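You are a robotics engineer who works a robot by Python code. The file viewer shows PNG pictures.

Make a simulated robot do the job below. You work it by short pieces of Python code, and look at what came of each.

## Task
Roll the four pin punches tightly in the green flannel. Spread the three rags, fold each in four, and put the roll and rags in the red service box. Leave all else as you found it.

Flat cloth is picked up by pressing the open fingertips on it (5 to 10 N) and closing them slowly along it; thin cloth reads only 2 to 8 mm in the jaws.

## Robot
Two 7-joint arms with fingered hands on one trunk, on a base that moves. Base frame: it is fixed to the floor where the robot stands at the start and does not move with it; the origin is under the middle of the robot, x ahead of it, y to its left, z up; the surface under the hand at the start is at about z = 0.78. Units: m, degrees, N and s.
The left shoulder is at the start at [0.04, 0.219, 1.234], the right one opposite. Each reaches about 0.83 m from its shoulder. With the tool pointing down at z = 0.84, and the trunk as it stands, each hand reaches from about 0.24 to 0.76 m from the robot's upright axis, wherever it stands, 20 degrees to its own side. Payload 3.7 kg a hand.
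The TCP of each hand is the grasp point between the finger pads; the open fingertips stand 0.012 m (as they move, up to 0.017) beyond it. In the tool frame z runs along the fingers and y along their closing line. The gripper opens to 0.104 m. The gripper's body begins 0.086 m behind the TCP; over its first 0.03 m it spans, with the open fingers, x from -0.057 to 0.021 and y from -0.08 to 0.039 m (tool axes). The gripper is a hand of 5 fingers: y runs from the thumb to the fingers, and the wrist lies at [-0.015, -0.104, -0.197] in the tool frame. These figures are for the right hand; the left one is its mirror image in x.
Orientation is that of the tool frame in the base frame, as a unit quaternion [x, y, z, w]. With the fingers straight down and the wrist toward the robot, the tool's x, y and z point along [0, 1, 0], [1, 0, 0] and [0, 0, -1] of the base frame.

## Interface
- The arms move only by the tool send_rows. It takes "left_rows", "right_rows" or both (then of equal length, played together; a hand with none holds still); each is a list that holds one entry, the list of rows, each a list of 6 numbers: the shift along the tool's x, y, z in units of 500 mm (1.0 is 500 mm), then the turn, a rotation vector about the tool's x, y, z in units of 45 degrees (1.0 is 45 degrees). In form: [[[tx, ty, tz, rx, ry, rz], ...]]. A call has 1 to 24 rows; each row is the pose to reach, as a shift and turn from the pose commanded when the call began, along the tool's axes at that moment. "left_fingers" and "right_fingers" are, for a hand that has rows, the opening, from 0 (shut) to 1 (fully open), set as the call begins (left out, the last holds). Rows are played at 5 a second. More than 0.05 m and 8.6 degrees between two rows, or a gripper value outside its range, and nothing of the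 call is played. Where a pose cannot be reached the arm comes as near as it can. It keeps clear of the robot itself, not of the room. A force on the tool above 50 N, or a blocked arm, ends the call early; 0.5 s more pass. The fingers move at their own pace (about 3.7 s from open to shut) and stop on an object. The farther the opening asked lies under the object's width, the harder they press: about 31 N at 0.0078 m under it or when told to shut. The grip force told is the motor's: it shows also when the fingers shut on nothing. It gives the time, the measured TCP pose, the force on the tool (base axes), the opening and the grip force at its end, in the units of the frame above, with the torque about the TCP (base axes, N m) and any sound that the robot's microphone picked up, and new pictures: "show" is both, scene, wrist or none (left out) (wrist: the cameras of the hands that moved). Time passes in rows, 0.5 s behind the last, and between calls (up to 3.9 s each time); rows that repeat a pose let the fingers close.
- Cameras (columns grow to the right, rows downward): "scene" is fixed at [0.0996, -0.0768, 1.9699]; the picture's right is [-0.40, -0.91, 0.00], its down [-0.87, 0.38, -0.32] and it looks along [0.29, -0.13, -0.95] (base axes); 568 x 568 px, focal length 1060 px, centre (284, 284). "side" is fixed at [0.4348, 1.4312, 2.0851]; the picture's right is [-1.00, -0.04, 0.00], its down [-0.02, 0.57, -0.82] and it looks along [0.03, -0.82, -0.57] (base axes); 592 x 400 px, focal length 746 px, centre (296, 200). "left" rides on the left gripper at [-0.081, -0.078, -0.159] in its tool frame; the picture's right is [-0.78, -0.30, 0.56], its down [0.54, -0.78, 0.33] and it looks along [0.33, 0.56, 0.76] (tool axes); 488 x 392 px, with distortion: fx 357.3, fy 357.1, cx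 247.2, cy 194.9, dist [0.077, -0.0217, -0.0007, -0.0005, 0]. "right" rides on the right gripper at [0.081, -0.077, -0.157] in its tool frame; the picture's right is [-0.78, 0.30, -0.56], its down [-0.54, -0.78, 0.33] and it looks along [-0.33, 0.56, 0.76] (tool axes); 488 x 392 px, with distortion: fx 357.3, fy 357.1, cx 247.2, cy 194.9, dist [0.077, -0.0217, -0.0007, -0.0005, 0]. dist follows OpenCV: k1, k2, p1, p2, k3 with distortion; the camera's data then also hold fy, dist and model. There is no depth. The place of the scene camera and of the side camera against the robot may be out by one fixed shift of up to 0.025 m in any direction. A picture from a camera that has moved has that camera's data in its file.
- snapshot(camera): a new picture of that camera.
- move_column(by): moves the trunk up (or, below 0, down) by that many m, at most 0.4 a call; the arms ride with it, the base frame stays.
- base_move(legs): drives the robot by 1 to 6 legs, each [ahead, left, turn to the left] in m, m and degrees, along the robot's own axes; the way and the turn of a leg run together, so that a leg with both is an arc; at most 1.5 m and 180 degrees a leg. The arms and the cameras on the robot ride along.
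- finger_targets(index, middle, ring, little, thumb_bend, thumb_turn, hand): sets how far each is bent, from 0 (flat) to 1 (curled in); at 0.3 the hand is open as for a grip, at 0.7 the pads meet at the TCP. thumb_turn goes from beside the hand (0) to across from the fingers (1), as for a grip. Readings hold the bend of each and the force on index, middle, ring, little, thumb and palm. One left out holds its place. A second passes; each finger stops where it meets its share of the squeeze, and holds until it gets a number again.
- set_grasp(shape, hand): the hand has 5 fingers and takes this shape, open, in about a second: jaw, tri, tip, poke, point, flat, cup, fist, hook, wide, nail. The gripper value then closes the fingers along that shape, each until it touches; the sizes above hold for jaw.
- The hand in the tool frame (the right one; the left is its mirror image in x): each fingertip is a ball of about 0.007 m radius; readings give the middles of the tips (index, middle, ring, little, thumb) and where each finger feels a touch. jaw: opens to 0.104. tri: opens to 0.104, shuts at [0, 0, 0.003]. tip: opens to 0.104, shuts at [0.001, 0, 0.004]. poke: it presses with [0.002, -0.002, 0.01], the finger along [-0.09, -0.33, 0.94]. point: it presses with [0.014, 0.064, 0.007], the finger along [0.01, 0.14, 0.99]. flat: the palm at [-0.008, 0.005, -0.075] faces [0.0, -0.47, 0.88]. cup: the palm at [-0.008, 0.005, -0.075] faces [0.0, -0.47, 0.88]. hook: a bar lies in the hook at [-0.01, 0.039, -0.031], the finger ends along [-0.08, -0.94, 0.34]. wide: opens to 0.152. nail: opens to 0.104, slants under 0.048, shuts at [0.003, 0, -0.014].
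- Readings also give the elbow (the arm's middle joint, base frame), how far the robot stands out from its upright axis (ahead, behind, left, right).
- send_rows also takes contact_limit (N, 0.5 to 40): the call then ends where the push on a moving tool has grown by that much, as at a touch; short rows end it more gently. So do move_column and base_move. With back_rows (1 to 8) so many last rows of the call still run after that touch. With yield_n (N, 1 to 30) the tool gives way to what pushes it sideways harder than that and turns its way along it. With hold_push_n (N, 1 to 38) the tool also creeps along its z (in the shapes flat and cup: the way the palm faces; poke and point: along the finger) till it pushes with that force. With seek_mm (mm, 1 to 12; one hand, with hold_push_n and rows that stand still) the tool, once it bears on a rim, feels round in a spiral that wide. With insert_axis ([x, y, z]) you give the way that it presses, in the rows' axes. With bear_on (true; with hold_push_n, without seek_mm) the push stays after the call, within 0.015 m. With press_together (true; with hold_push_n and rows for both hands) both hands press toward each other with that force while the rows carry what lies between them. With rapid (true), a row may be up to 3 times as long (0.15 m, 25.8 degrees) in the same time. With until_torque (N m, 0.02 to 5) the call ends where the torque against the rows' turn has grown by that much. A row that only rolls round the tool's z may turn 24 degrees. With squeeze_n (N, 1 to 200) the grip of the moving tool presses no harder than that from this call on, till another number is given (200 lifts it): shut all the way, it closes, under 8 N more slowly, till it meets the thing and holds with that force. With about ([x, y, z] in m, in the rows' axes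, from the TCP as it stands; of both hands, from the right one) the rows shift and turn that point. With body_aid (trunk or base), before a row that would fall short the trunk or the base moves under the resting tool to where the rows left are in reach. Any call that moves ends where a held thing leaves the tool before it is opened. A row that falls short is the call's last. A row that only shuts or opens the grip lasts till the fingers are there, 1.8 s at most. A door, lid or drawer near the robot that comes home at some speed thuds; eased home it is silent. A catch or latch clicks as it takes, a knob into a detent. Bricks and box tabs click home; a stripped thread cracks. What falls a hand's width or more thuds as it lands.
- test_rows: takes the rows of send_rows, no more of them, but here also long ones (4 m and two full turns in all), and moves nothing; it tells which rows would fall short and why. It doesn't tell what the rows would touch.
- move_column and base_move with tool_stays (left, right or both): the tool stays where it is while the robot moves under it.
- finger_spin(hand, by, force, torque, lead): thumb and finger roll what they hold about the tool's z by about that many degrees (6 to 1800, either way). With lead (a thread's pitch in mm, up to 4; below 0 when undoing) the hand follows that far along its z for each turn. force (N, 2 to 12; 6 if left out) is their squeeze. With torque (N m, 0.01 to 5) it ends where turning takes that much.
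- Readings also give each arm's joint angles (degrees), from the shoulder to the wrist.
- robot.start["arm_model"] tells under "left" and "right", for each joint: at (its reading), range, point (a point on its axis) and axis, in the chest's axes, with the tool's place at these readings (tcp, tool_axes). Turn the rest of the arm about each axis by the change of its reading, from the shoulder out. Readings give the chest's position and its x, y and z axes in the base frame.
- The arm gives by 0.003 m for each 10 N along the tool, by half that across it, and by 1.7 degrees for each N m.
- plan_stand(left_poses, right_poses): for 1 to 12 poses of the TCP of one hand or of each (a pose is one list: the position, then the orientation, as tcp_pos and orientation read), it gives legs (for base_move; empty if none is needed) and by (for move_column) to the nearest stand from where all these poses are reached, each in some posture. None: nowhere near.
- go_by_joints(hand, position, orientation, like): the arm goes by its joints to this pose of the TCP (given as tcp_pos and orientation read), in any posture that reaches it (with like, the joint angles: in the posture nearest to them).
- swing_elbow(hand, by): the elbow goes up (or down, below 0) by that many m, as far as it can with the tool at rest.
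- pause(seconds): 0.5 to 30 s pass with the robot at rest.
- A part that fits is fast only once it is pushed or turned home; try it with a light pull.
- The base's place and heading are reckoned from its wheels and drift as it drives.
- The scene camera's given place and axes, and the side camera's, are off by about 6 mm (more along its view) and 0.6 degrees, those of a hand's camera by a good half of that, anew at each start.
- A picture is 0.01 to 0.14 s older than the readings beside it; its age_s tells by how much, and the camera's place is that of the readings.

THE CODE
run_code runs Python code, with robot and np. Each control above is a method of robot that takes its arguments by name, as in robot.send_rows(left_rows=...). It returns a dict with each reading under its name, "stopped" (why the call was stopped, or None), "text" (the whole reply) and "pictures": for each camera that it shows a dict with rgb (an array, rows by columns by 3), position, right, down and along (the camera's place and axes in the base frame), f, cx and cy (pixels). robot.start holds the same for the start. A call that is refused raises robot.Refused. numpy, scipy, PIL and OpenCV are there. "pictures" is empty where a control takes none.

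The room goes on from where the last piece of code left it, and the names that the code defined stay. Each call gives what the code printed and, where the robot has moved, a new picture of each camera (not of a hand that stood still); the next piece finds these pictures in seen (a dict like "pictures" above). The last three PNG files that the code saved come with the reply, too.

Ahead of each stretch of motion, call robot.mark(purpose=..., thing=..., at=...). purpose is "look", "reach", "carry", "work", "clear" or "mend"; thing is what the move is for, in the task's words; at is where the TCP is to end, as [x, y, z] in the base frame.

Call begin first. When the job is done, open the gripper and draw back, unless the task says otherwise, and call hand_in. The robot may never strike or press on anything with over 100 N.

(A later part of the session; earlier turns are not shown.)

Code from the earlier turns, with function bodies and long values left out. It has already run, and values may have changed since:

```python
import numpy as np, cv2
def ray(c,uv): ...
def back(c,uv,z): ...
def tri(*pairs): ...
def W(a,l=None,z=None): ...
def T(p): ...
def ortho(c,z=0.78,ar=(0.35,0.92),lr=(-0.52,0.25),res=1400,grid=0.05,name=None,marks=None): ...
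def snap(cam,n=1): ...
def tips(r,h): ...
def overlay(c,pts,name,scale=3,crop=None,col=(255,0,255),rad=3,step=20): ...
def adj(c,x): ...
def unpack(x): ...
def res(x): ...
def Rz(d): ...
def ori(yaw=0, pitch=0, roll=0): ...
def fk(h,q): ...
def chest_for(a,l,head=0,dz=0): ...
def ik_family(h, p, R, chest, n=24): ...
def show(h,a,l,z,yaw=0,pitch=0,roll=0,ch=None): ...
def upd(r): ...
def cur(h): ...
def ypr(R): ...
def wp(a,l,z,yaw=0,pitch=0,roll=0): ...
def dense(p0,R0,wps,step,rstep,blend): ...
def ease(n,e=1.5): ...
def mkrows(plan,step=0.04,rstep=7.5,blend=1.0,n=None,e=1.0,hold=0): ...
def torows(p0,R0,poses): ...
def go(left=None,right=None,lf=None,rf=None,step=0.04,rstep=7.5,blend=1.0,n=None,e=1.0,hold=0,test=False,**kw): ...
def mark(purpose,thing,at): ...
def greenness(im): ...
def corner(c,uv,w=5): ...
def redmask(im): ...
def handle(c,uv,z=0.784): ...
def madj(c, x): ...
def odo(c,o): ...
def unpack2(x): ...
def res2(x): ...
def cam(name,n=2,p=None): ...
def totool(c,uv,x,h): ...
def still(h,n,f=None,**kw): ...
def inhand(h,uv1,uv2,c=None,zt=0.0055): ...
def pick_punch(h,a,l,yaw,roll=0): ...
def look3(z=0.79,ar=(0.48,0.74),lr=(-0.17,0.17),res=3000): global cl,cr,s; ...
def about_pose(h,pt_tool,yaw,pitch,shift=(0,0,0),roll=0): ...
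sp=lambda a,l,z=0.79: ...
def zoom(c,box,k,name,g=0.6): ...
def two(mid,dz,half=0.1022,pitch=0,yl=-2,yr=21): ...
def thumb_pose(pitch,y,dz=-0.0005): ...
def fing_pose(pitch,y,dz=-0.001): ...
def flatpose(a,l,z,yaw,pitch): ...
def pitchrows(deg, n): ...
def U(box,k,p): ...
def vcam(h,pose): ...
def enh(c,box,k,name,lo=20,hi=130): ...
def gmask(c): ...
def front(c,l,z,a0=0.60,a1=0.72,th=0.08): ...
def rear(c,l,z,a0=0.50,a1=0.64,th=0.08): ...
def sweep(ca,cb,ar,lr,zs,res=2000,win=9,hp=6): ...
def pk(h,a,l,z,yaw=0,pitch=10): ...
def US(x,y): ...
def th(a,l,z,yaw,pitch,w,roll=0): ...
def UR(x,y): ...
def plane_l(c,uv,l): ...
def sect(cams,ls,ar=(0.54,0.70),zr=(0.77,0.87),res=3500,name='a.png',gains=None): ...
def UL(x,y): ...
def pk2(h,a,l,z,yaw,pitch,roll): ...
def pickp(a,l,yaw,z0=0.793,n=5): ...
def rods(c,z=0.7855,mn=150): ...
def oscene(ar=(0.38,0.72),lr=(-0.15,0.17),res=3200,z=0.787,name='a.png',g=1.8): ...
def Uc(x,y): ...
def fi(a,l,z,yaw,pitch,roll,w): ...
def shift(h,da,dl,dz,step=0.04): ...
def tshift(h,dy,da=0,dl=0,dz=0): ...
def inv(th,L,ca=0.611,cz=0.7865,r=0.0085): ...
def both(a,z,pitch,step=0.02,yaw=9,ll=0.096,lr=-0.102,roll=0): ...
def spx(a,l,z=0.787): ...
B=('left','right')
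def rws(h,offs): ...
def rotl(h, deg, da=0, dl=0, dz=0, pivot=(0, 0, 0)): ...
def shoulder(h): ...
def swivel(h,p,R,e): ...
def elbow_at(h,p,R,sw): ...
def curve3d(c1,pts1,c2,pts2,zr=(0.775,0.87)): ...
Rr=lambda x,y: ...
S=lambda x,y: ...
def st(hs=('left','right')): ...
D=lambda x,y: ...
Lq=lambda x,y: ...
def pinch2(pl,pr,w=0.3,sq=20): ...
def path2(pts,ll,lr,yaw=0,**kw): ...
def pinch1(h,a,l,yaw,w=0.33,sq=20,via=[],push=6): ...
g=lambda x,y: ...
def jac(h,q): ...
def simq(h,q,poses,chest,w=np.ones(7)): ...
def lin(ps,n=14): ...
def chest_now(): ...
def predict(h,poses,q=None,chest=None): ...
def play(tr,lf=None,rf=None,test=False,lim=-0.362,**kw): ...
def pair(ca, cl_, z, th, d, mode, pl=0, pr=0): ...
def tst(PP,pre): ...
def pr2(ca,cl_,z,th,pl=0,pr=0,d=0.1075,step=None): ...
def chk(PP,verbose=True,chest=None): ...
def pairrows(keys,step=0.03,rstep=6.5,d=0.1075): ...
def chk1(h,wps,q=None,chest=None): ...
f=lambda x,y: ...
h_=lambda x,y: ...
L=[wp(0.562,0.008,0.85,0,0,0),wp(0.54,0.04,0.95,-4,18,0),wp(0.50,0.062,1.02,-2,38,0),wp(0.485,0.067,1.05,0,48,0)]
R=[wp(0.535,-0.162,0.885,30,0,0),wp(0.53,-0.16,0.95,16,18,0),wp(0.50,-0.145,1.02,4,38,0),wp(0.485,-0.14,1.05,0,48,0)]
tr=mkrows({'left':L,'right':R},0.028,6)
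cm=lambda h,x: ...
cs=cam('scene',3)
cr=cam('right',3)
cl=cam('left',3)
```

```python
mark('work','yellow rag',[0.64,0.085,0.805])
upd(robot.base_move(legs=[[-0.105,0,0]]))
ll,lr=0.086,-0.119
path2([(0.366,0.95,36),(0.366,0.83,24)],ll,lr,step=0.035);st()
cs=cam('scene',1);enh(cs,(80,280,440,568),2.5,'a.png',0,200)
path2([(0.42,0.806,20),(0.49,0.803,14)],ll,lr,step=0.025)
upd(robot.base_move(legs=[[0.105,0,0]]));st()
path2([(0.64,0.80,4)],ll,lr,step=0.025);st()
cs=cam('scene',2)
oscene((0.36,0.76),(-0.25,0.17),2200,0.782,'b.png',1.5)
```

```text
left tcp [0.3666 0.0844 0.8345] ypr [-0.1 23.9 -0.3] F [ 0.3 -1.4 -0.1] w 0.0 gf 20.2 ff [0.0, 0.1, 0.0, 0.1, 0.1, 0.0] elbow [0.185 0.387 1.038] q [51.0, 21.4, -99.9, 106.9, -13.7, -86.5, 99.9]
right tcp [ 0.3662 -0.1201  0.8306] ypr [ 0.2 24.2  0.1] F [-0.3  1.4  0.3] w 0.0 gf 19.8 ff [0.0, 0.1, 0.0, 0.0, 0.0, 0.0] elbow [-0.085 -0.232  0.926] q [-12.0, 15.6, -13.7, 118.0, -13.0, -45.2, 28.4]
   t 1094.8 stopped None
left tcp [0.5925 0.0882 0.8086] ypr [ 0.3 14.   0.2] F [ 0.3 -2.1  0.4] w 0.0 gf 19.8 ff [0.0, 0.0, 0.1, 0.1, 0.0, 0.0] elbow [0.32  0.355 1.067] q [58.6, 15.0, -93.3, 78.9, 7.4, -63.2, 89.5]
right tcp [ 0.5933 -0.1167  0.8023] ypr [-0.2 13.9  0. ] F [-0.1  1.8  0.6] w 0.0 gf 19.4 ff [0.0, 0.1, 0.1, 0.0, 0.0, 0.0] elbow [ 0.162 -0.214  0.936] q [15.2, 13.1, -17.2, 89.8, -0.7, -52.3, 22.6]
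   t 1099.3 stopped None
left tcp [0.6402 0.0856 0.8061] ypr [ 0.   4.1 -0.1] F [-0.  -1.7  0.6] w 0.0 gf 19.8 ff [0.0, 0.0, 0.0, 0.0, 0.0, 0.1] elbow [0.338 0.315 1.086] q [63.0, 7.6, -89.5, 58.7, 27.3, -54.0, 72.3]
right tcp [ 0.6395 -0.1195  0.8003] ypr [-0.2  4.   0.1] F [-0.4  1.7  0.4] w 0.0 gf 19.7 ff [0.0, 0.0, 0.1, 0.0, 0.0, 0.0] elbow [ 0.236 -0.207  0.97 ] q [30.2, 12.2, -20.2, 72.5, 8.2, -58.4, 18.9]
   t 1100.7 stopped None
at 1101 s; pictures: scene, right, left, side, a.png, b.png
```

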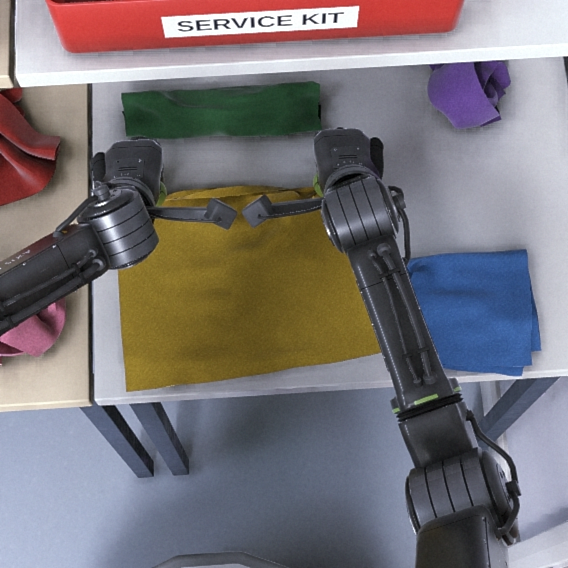

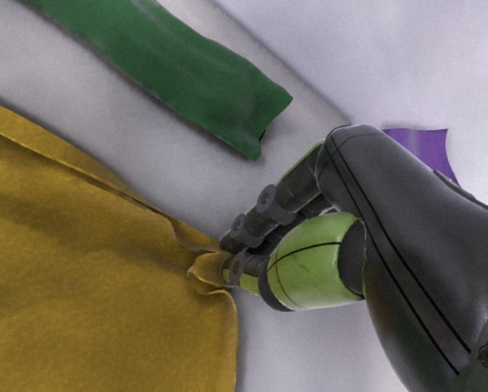

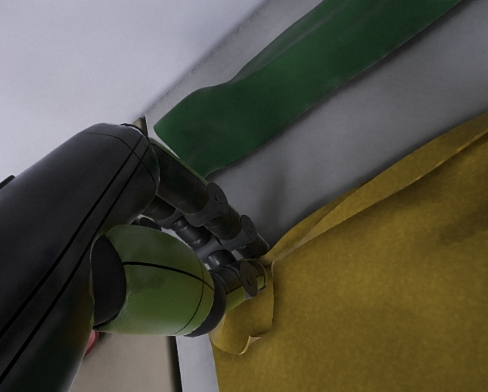

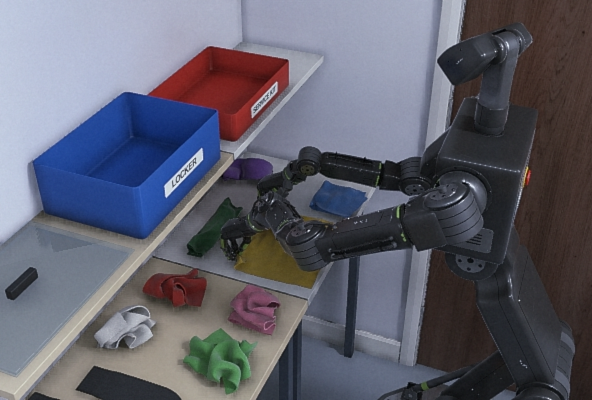

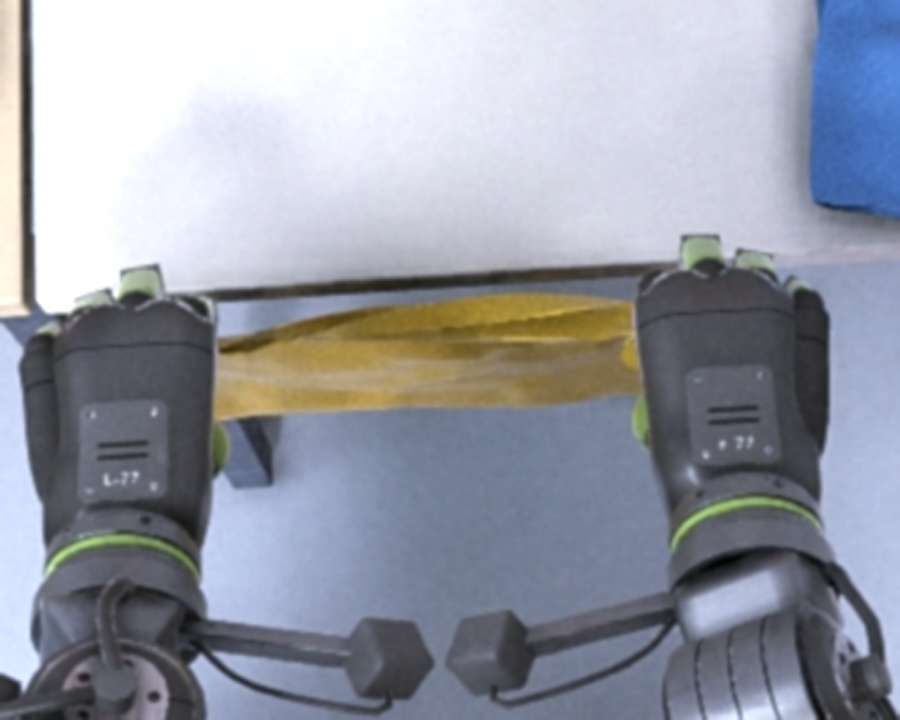

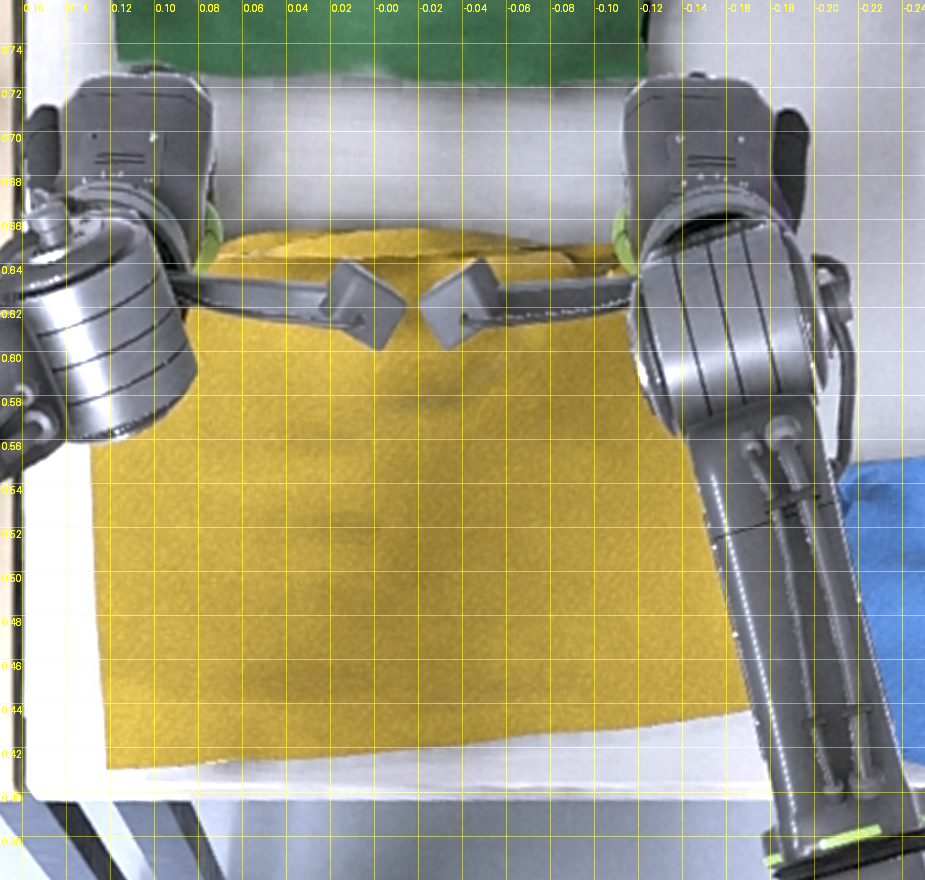

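```python
mark('clear','yellow rag',[0.60,0.15,0.87])
still(B,4,0.3)
go(left=[wp(0.66,0.098,0.815,0,4,0)+(0.014,),wp(0.672,0.112,0.845,0,4,0)+(0.02,),wp(0.63,0.15,0.875,0,4,0),wp(0.59,0.165,0.875,0,4,0)],
   right=[wp(0.66,-0.131,0.81,0,4,0)+(0.014,),wp(0.672,-0.145,0.84,0,4,0)+(0.02,),wp(0.63,-0.20,0.87,0,4,0),wp(0.60,-0.22,0.87,0,4,0)],lf=0.3,rf=0.3,step=0.035)
st()
cs=cam('scene',3);cl=cam('left',2);cr=cam('right',2)
oscene((0.38,0.74),(-0.25,0.17),2300,0.782,'b.png',1.5)
```

```text
left tcp [0.5894 0.1655 0.8742] ypr [ 0.1  4.  -0. ] F [-0.  -0.4  0.3] w 0.0307 gf 0.0 ff [0.1, 0.0, 0.0, 0.1, 0.0, 0.1] elbow [0.32  0.427 1.121] q [67.7, 28.9, -89.2, 90.7, 29.9, -65.0, 75.3]
right tcp [ 0.6009 -0.2203  0.8703] ypr [ 0.3  3.9 -0.2] F [-0.7  0.5  0.5] w 0.0328 gf 0.0 ff [0.0, 0.0, 0.1, 0.0, 0.0, 0.0] elbow [ 0.203 -0.283  0.979] q [25.2, 26.0, -11.7, 90.2, 21.9, -69.6, 11.8]
   t 1104.4 stopped None
at 1104 s; pictures: scene, right, left, side, b.png
```

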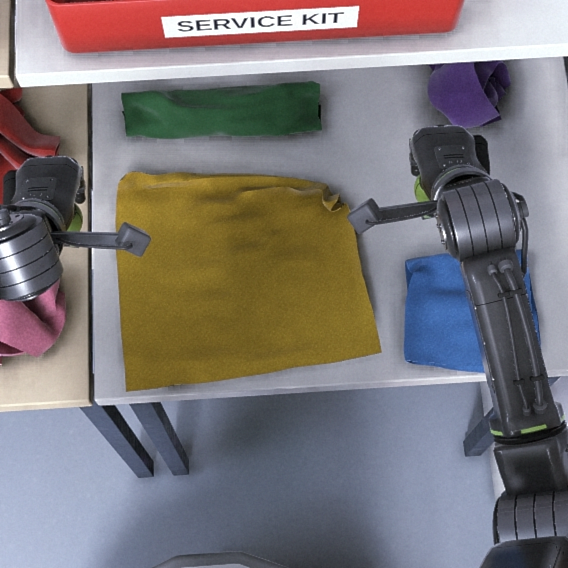

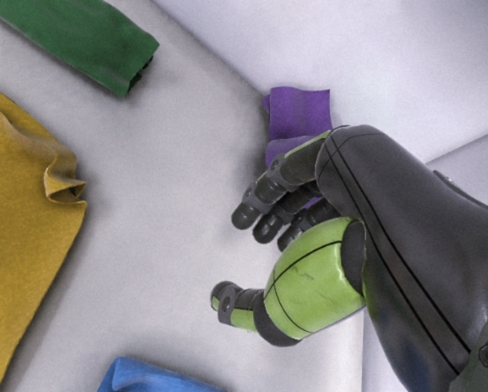

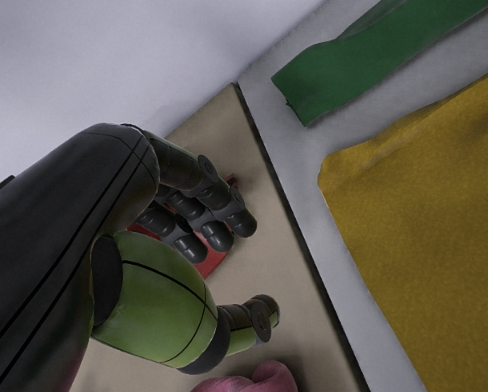

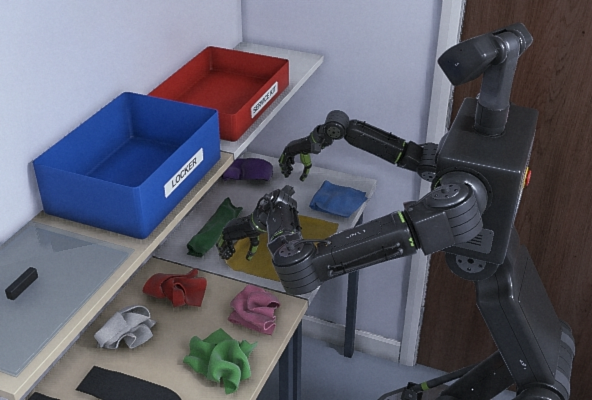

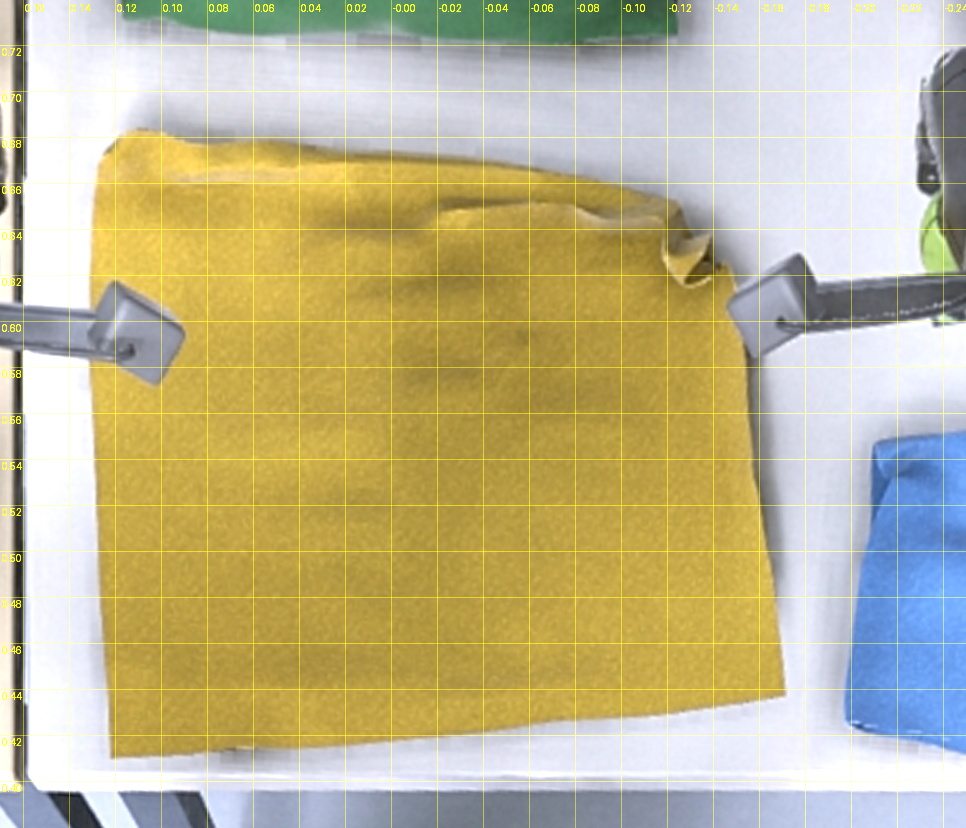

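```python
cs=cam('scene',5);cl=cam('left',4);cr=cam('right',4)
enh(cs,(230,160,370,230),7,'a.png',0,190)
enh(cr,(0,80,120,240),6.5,'b.png',0,240)
enh(cl,(300,60,488,220),5,'c.png',0,150)
```

```text
at 1104 s; pictures: a.png, b.png, c.png
```

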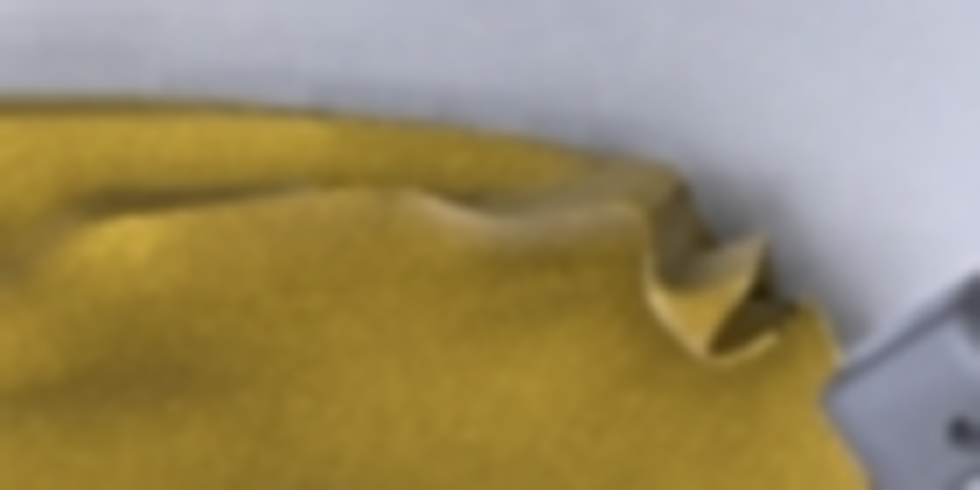

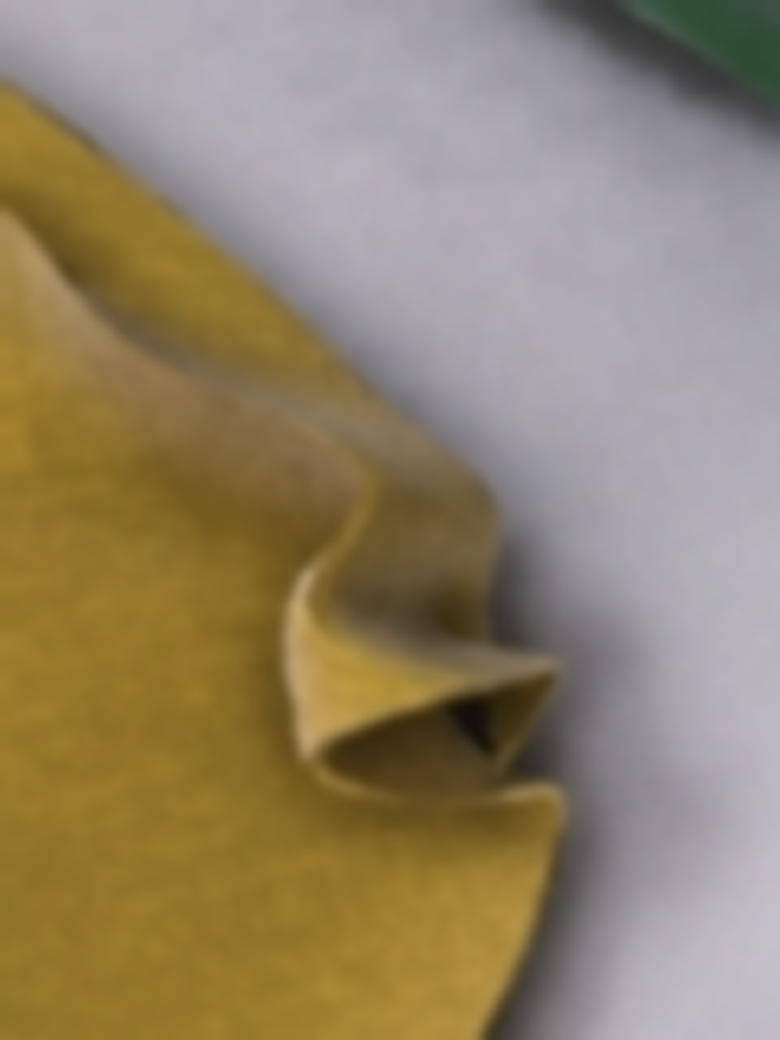

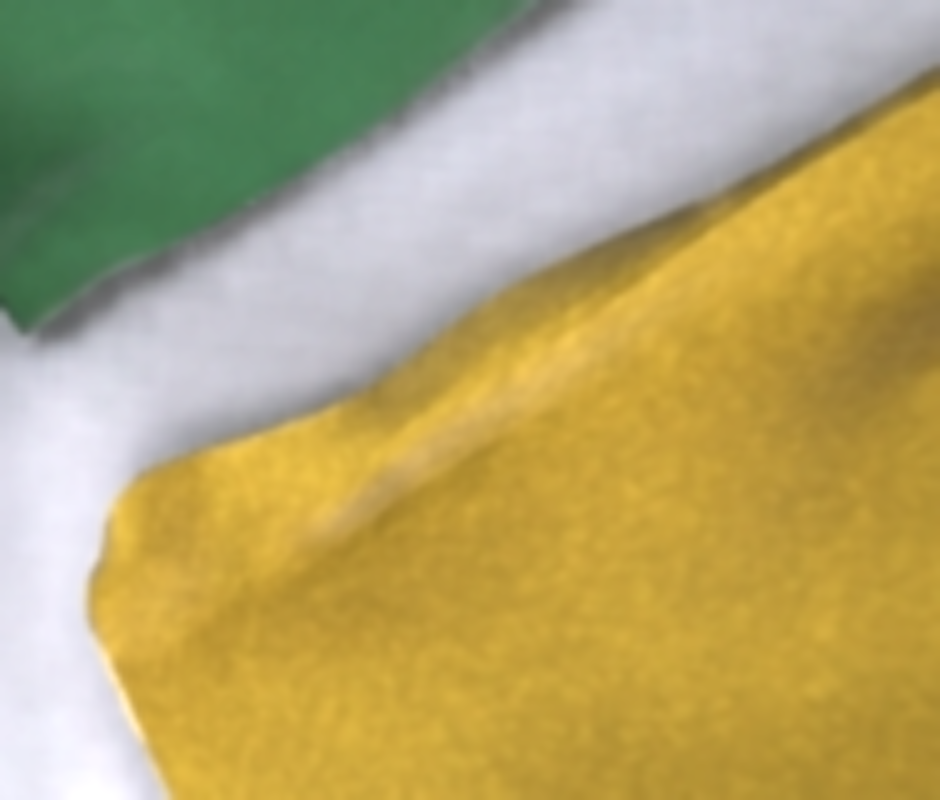

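```python
mark('work','yellow rag',[0.644,-0.112,0.79])
pinch1('right',0.644,-0.112,0,0.25,via=[wp(0.635,-0.14,0.85,0,0,0)],push=5)
go(right=[wp(0.652,-0.114,0.825,0,6,0),wp(0.672,-0.117,0.842,0,16,0)],step=0.016);st('right')
cr=cam('right',2);cs=cam('scene',2);cd=cam('side',2)
enh(cr,(80,140,340,392),3.6,'b.png',0,240)
```

```text
right tcp [ 0.6444 -0.1105  0.7896] ypr [0.3 0.3 0.1] F [-0.5  0.5  4.2] w 0.0252 gf 0.1 ff [0.0, 0.0, 0.0, 0.0, 0.1, 0.0] elbow [ 0.254 -0.209  0.985] q [34.7, 12.8, -25.4, 66.1, 11.8, -58.7, 20.7]
   t 1107.6 stopped None
right tcp [ 0.6448 -0.1102  0.7895] ypr [0.3 0.5 0.2] F [0.2 1.1 5.5] w 0.0 gf 19.9 ff [0.0, 0.0, 0.1, 0.1, 0.1, 0.0] elbow [ 0.254 -0.209  0.985] q [34.6, 12.8, -25.4, 66.1, 11.8, -58.3, 20.7]
   t 1110.8 stopped None
right tcp [ 0.6711 -0.1178  0.8392] ypr [-0.1 15.4 -0.2] F [-0.2  0.2  0.3] w 0.0 gf 19.9 ff [0.0, 0.1, 0.0, 0.0, 0.0, 0.0] elbow [ 0.236 -0.22   0.975] q [30.8, 14.7, -23.7, 75.5, 4.0, -50.2, 25.2]
   t 1112.3 stopped None
at 1113 s; pictures: scene, right, side, b.png
```

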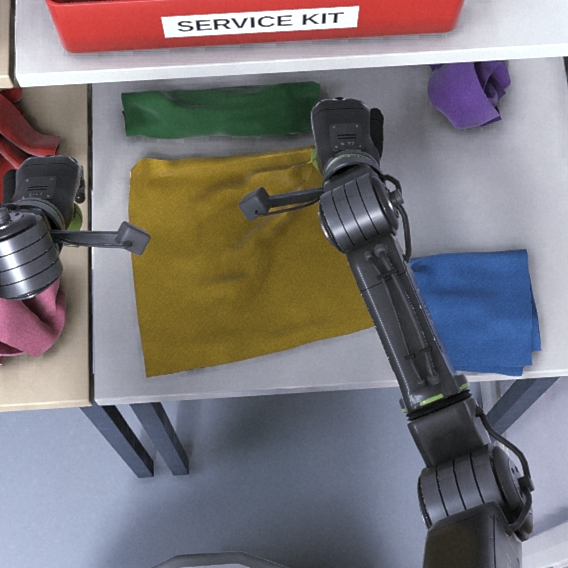

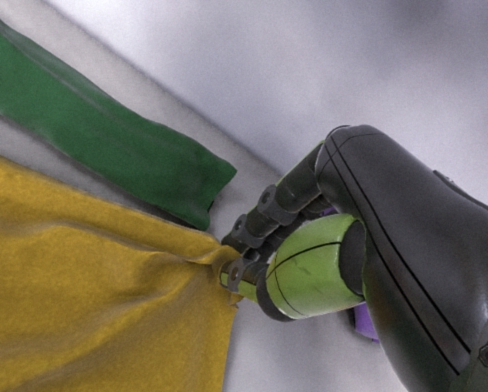

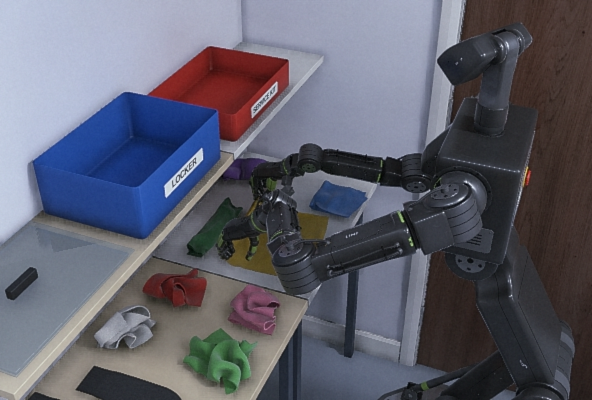

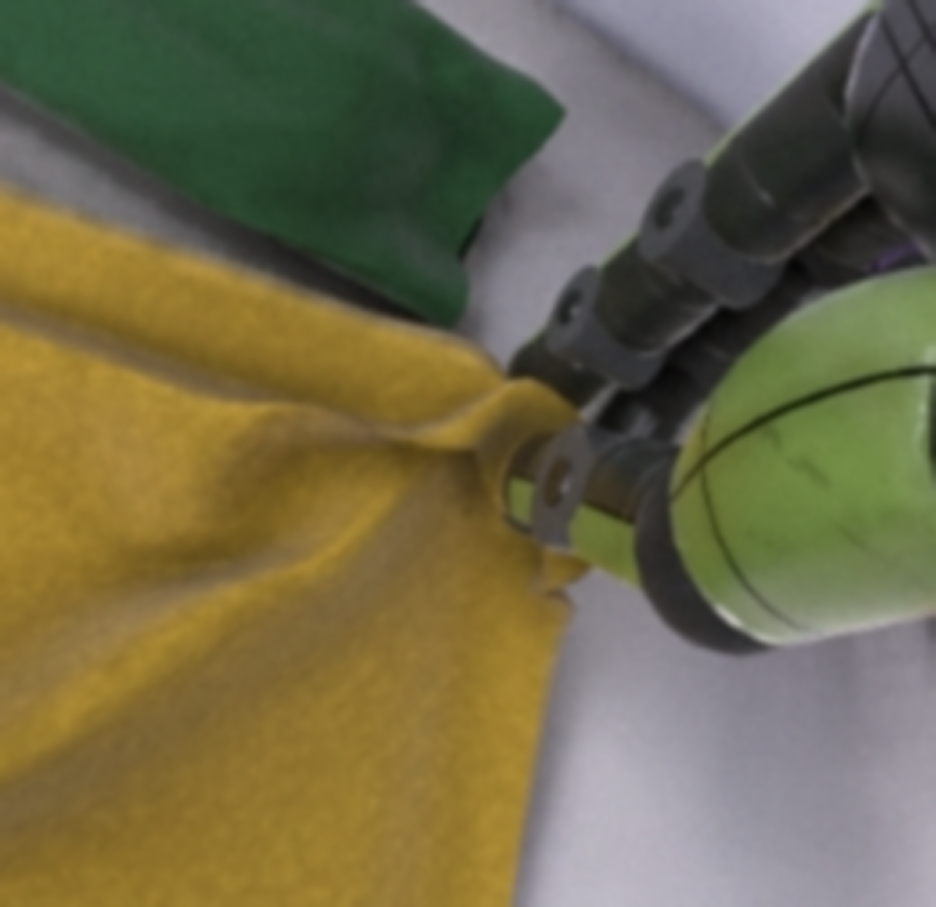

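```python
go(right=[wp(0.668,-0.116,0.815,0,10,0),wp(0.664,-0.114,0.799,0,4,0)],step=0.014)
still('right',3,0.3)
mark('clear','yellow rag',[0.63,-0.2,0.865])
go(right=[wp(0.668,-0.118,0.84,0,4,0)+(0.018,),wp(0.65,-0.16,0.865,0,4,0),wp(0.625,-0.20,0.865,0,2,0)],rf=0.3,step=0.03);st('right')
cs=cam('scene',5);cr=cam('right',4)
enh(cs,(240,130,380,230),7,'a.png',0,190)
enh(cr,(20,70,200,250),5.5,'b.png',0,240)
```

```text
right tcp [ 0.6247 -0.2002  0.8653] ypr [ 0.1  2.3 -0.2] F [-0.   0.4  0.4] w 0.0333 gf 0.1 ff [0.0, 0.0, 0.0, 0.0, 0.0, 0.1] elbow [ 0.231 -0.276  0.993] q [31.4, 25.0, -18.1, 83.0, 21.8, -68.5, 14.8]
   t 1117.8 stopped None
at 1118 s; pictures: scene, right, side, a.png, b.png
```

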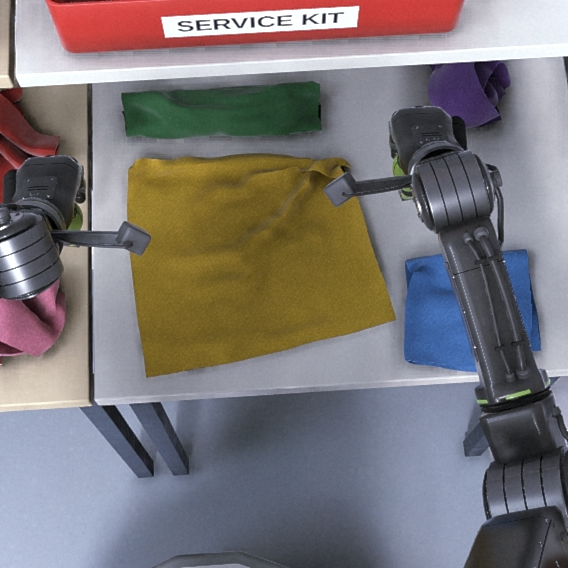

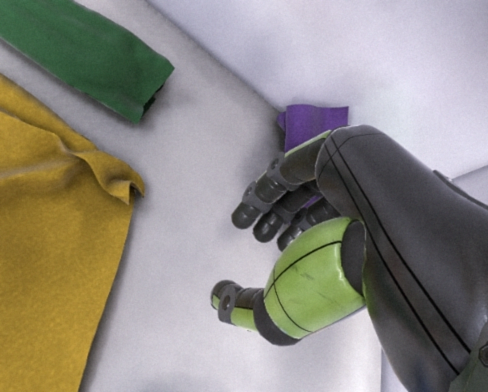

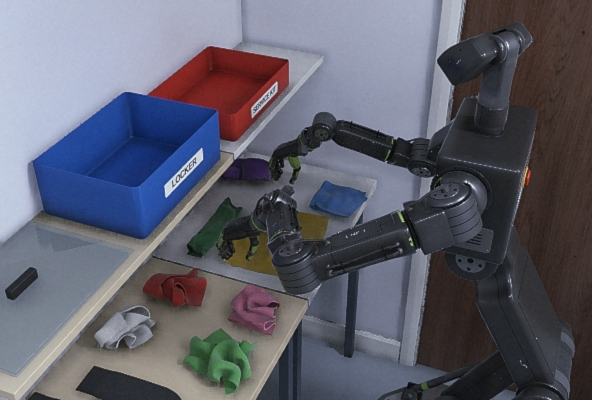

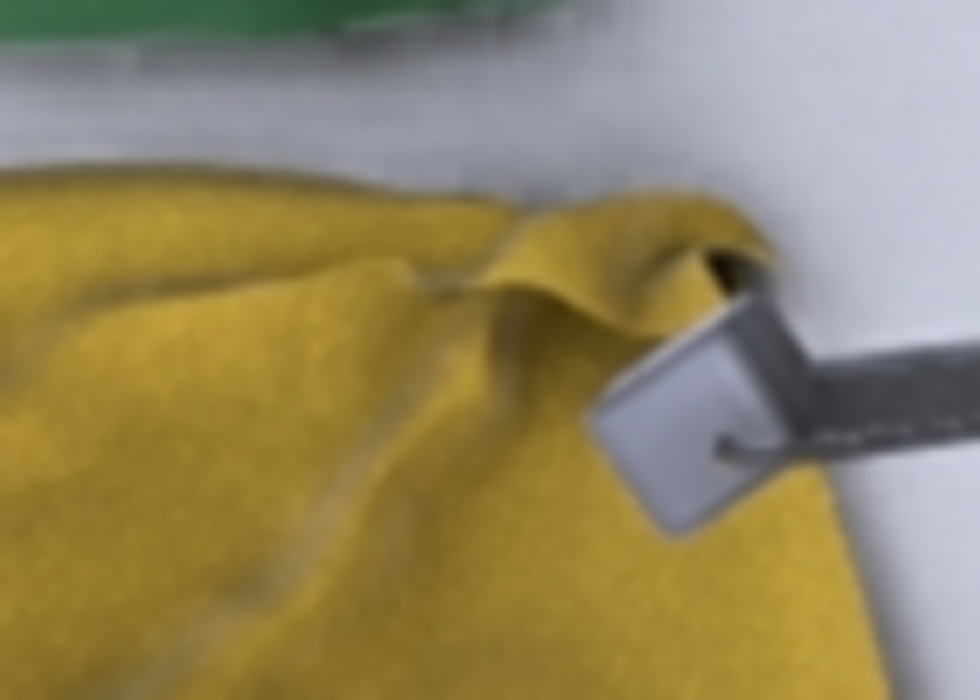

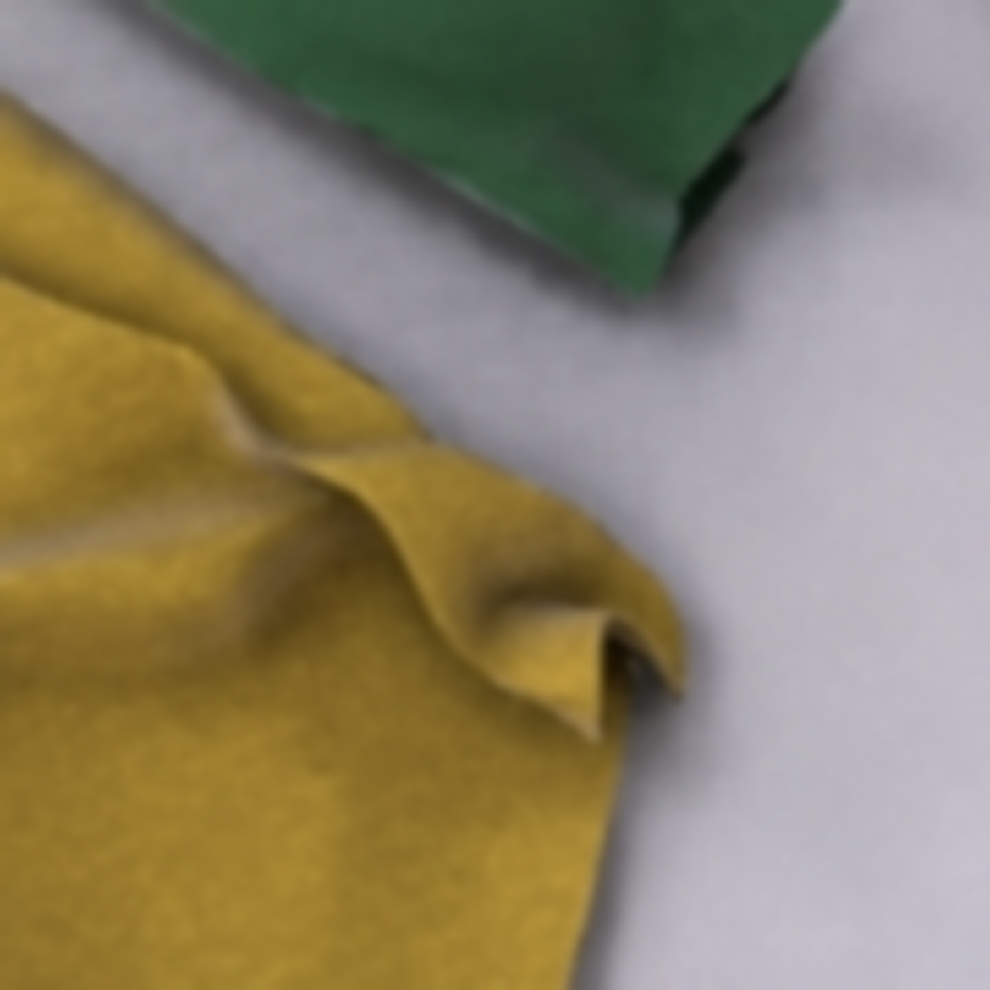

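```python
f=lambda x,y:(20+x/5.5,70+y/5.5);h_=lambda x,y:(240+x/7,130+y/7)
for a,b in [((607,612),(703,248)),((300,457),(470,285)),((195,350),(400,260)),((470,655),(630,335)),((435,440),(525,212))]:
    r=tri((cr,f(*a)),(cs,h_(*b)));print(a,T(r[0]).round(3),np.round(r[1],4))
for p in [(597,740),(683,700),(685,620),(580,505)]:
    print(p,T(back(cr,f(*p),0.782)).round(3),T(back(cr,f(*p),0.792)).round(3))
oscene((0.40,0.74),(-0.22,0.15),2600,0.785,'b.png',1.5)
```

```text
(607, 612) [ 0.669 -0.14   0.795] [0.0027 0.0027]
(300, 457) [ 0.656 -0.101  0.811] [0.0009 0.0009]
(195, 350) [ 0.656 -0.088  0.821] [0.0018 0.0018]
(470, 655) [ 0.645 -0.127  0.812] [0.0009 0.0009]
(435, 440) [ 0.673 -0.111  0.802] [0.0015 0.0015]
(597, 740) [ 0.659 -0.146  0.782] [ 0.654 -0.145  0.792]
(683, 700) [ 0.67  -0.153  0.782] [ 0.665 -0.151  0.792]
(685, 620) [ 0.681 -0.148  0.782] [ 0.675 -0.146  0.792]
(580, 505) [ 0.688 -0.128  0.782] [ 0.682 -0.128  0.792]
at 1118 s; pictures: b.png
```

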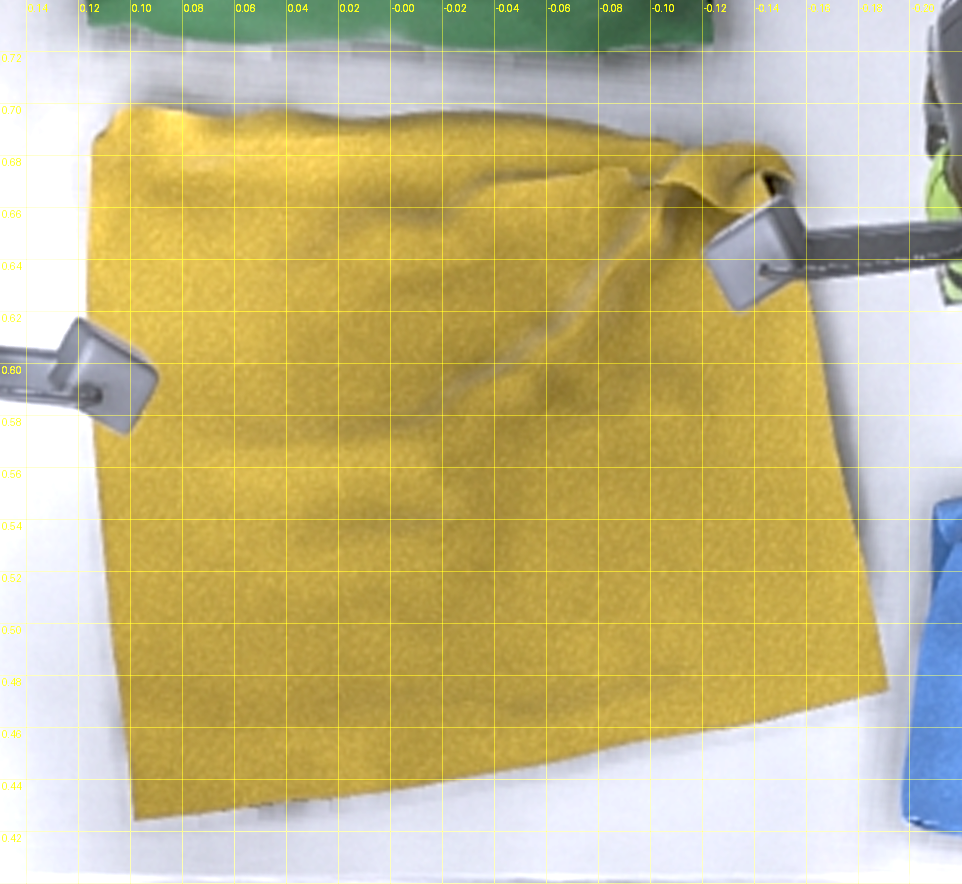

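```python
mark('mend','yellow rag',[0.450,0.086,0.794])
pinch2((0.450,0.086,7),(0.495,-0.172,12),w=0.23,sq=12)
L=[wp(0.455,0.087,0.86,5,2,0),wp(0.48,0.092,0.96,2,22,0),wp(0.488,0.097,1.03,0,40,0),wp(0.487,0.099,1.065,0,50,0)]
R=[wp(0.493,-0.170,0.855,9,2,0),wp(0.495,-0.166,0.955,4,22,0),wp(0.49,-0.162,1.025,0,40,0),wp(0.487,-0.160,1.06,0,50,0)]
tr=mkrows({'left':L,'right':R},0.03,6)
print(np.array([np.linalg.norm(a[0]-b[0]) for a,b in zip(tr['left'],tr['right'])]).round(3))
play(tr,test='q');play(tr);st()
```

```text
left tcp [0.4494 0.086  0.7929] ypr [ 6.8 -0.   0. ] F [-0.   0.1  6.3] w 0.0244 gf 0.0 ff [0.0, 0.0, 0.1, 0.0, 0.0, 0.1] elbow [0.302 0.374 1.049] q [54.2, 18.5, -95.0, 99.7, 16.0, -83.8, 97.0]
right tcp [ 0.4954 -0.1711  0.789 ] ypr [12.  -0.1  0.2] F [-1.  -0.4  6.8] w 0.0255 gf 0.1 ff [0.1, 0.0, 0.0, 0.0, 0.1, 0.0] elbow [ 0.123 -0.312  0.964] q [8.5, 32.1, -19.0, 101.4, 25.8, -61.6, 12.6]
   t 1122.0 stopped None
[0.261 0.26  0.26  0.259 0.259 0.259 0.258 0.259 0.259 0.259 0.259 0.259]
left elbow l min 0.375 max 0.399 zmax 1.145 wrist l min 0.089 q end [  74.   23. -103.  129.  -18. -107.   96.] margin [ 96.  42.  44.  15. 145.   8.  76.]
right elbow l min -0.322 max -0.283 zmax 0.970 wrist l min -0.207 q end [ -6.  25.  -4. 141.  -9. -48.  31.] margin [ 60.  48. 129.   3. 138.  45. 141.]
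left tcp [0.486  0.0998 1.0622] ypr [ 0.4 50.  -0.4] F [ 0.7  0.5 -0.5] w 0.0 gf 3.0 ff [0.0, 0.0, 0.1, 0.0, 0.1, 0.1] elbow [0.34  0.399 1.139] q [73.1, 22.9, -102.2, 129.3, -19.5, -107.9, 95.6]
right tcp [ 0.4872 -0.159   1.0573] ypr [ 0.3 49.7 -0.4] F [0.2 0.1 0.4] w 0.0 gf 3.7 ff [0.0, 0.0, 0.1, 0.1, 0.0, 0.1] elbow [ 0.051 -0.282  0.941] q [-6.4, 24.8, -4.7, 141.1, -8.9, -48.9, 30.2]
   t 1128.4 stopped None
at 1129 s; pictures: scene, right, left, side
```

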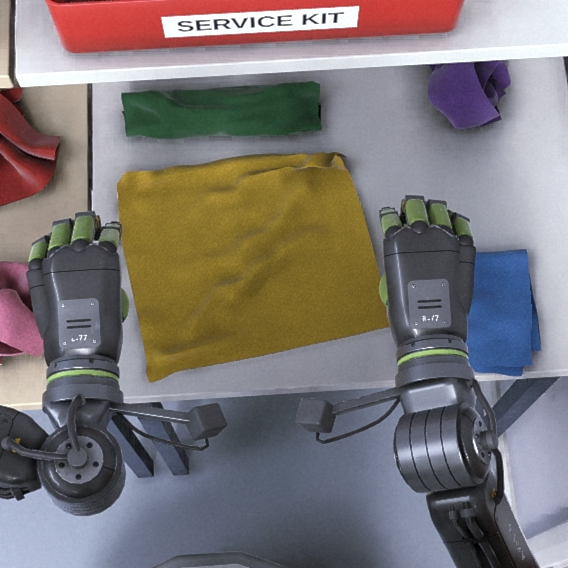

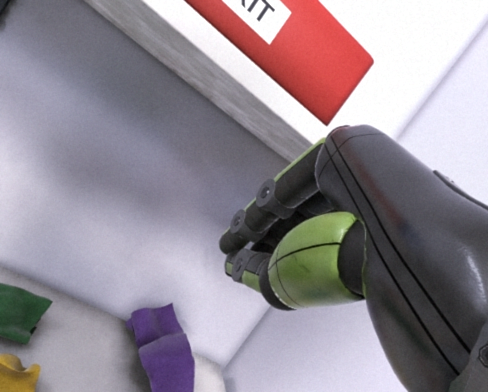

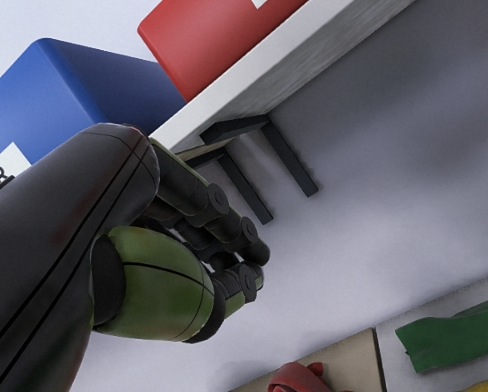

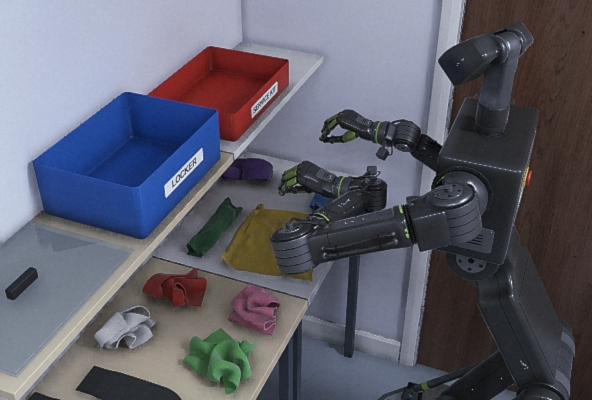

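```python
cs=cam('scene',4)
oscene((0.40,0.74),(-0.24,0.15),2500,0.783,'b.png',1.5)
```

```text
at 1131 s; pictures: b.png
```

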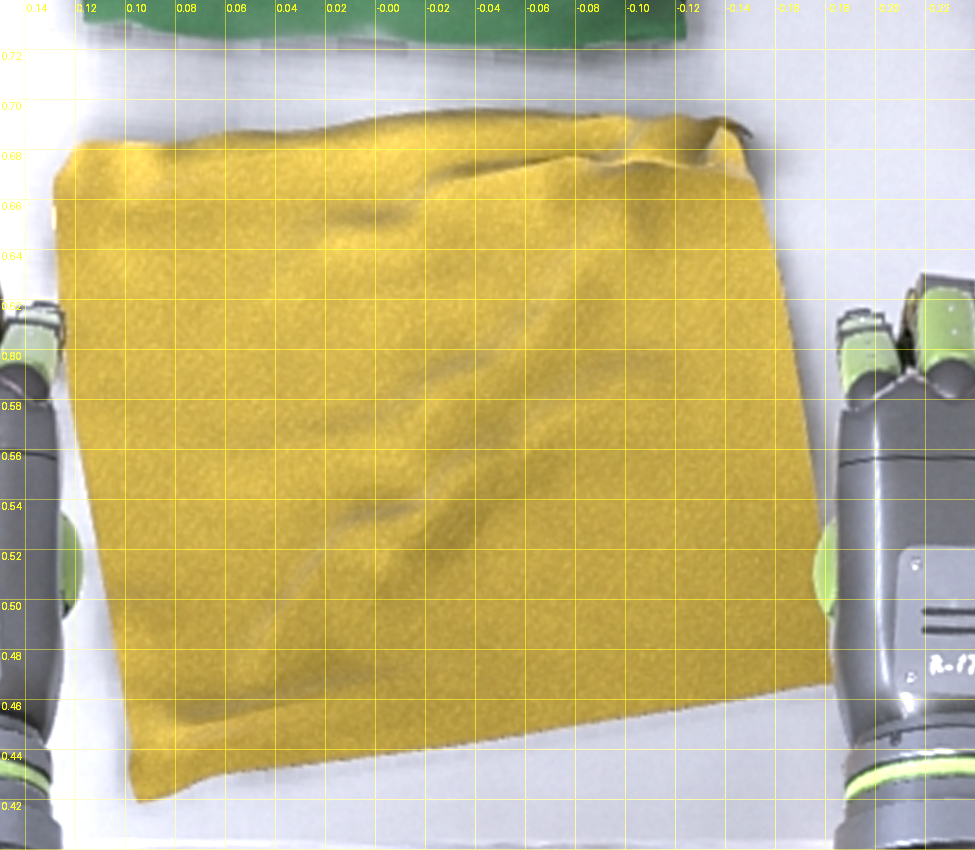

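```python
mark('mend','yellow rag',[0.452,0.086,0.794])
go(left=[wp(0.475,0.095,0.97,3,26,0),wp(0.455,0.087,0.86,8,4,0)],right=[wp(0.49,-0.165,0.965,3,26,0),wp(0.493,-0.171,0.855,8,4,0)],lf=0.3,rf=0.3,step=0.042,rstep=8)
pinch2((0.452,0.086,9),(0.493,-0.172,9),w=0.3,sq=20);st()
cl=cam('left',1);cr=cam('right',1)
```

```text
left tcp [0.4521 0.0862 0.7931] ypr [ 8.9  0.4 -0.3] F [-0.8  0.   7.4] w 0.033 gf 0.0 ff [0.1, 0.1, 0.0, 0.1, 0.0, 0.0] elbow [0.298 0.371 1.042] q [52.4, 18.0, -92.8, 99.0, 14.7, -85.2, 96.9]
right tcp [ 0.4936 -0.1718  0.7896] ypr [9.  0.2 0. ] F [-1.2  0.2  6.6] w 0.0315 gf 0.1 ff [0.0, 0.0, 0.0, 0.0, 0.0, 0.1] elbow [ 0.12  -0.311  0.963] q [7.9, 31.9, -19.3, 102.5, 22.9, -62.2, 16.6]
   t 1137.1 stopped None
left tcp [0.4524 0.086  0.7945] ypr [ 8.9  0.3 -0.1] F [ 0.4 -0.5  5. ] w 0.0 gf 20.3 ff [0.0, 0.1, 0.0, 0.1, 0.1, 0.0] elbow [0.298 0.37  1.042] q [52.5, 18.0, -92.7, 99.2, 14.6, -85.6, 96.8]
right tcp [ 0.4939 -0.1714  0.7895] ypr [9.1 0.3 0. ] F [-1.4  0.4  7.2] w 0.0 gf 20.1 ff [0.0, 0.1, 0.1, 0.1, 0.0, 0.0] elbow [ 0.119 -0.311  0.962] q [7.8, 31.9, -19.2, 102.6, 22.9, -62.0, 16.6]
   t 1140.8 stopped None
at 1141 s; pictures: scene, right, left, side
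```

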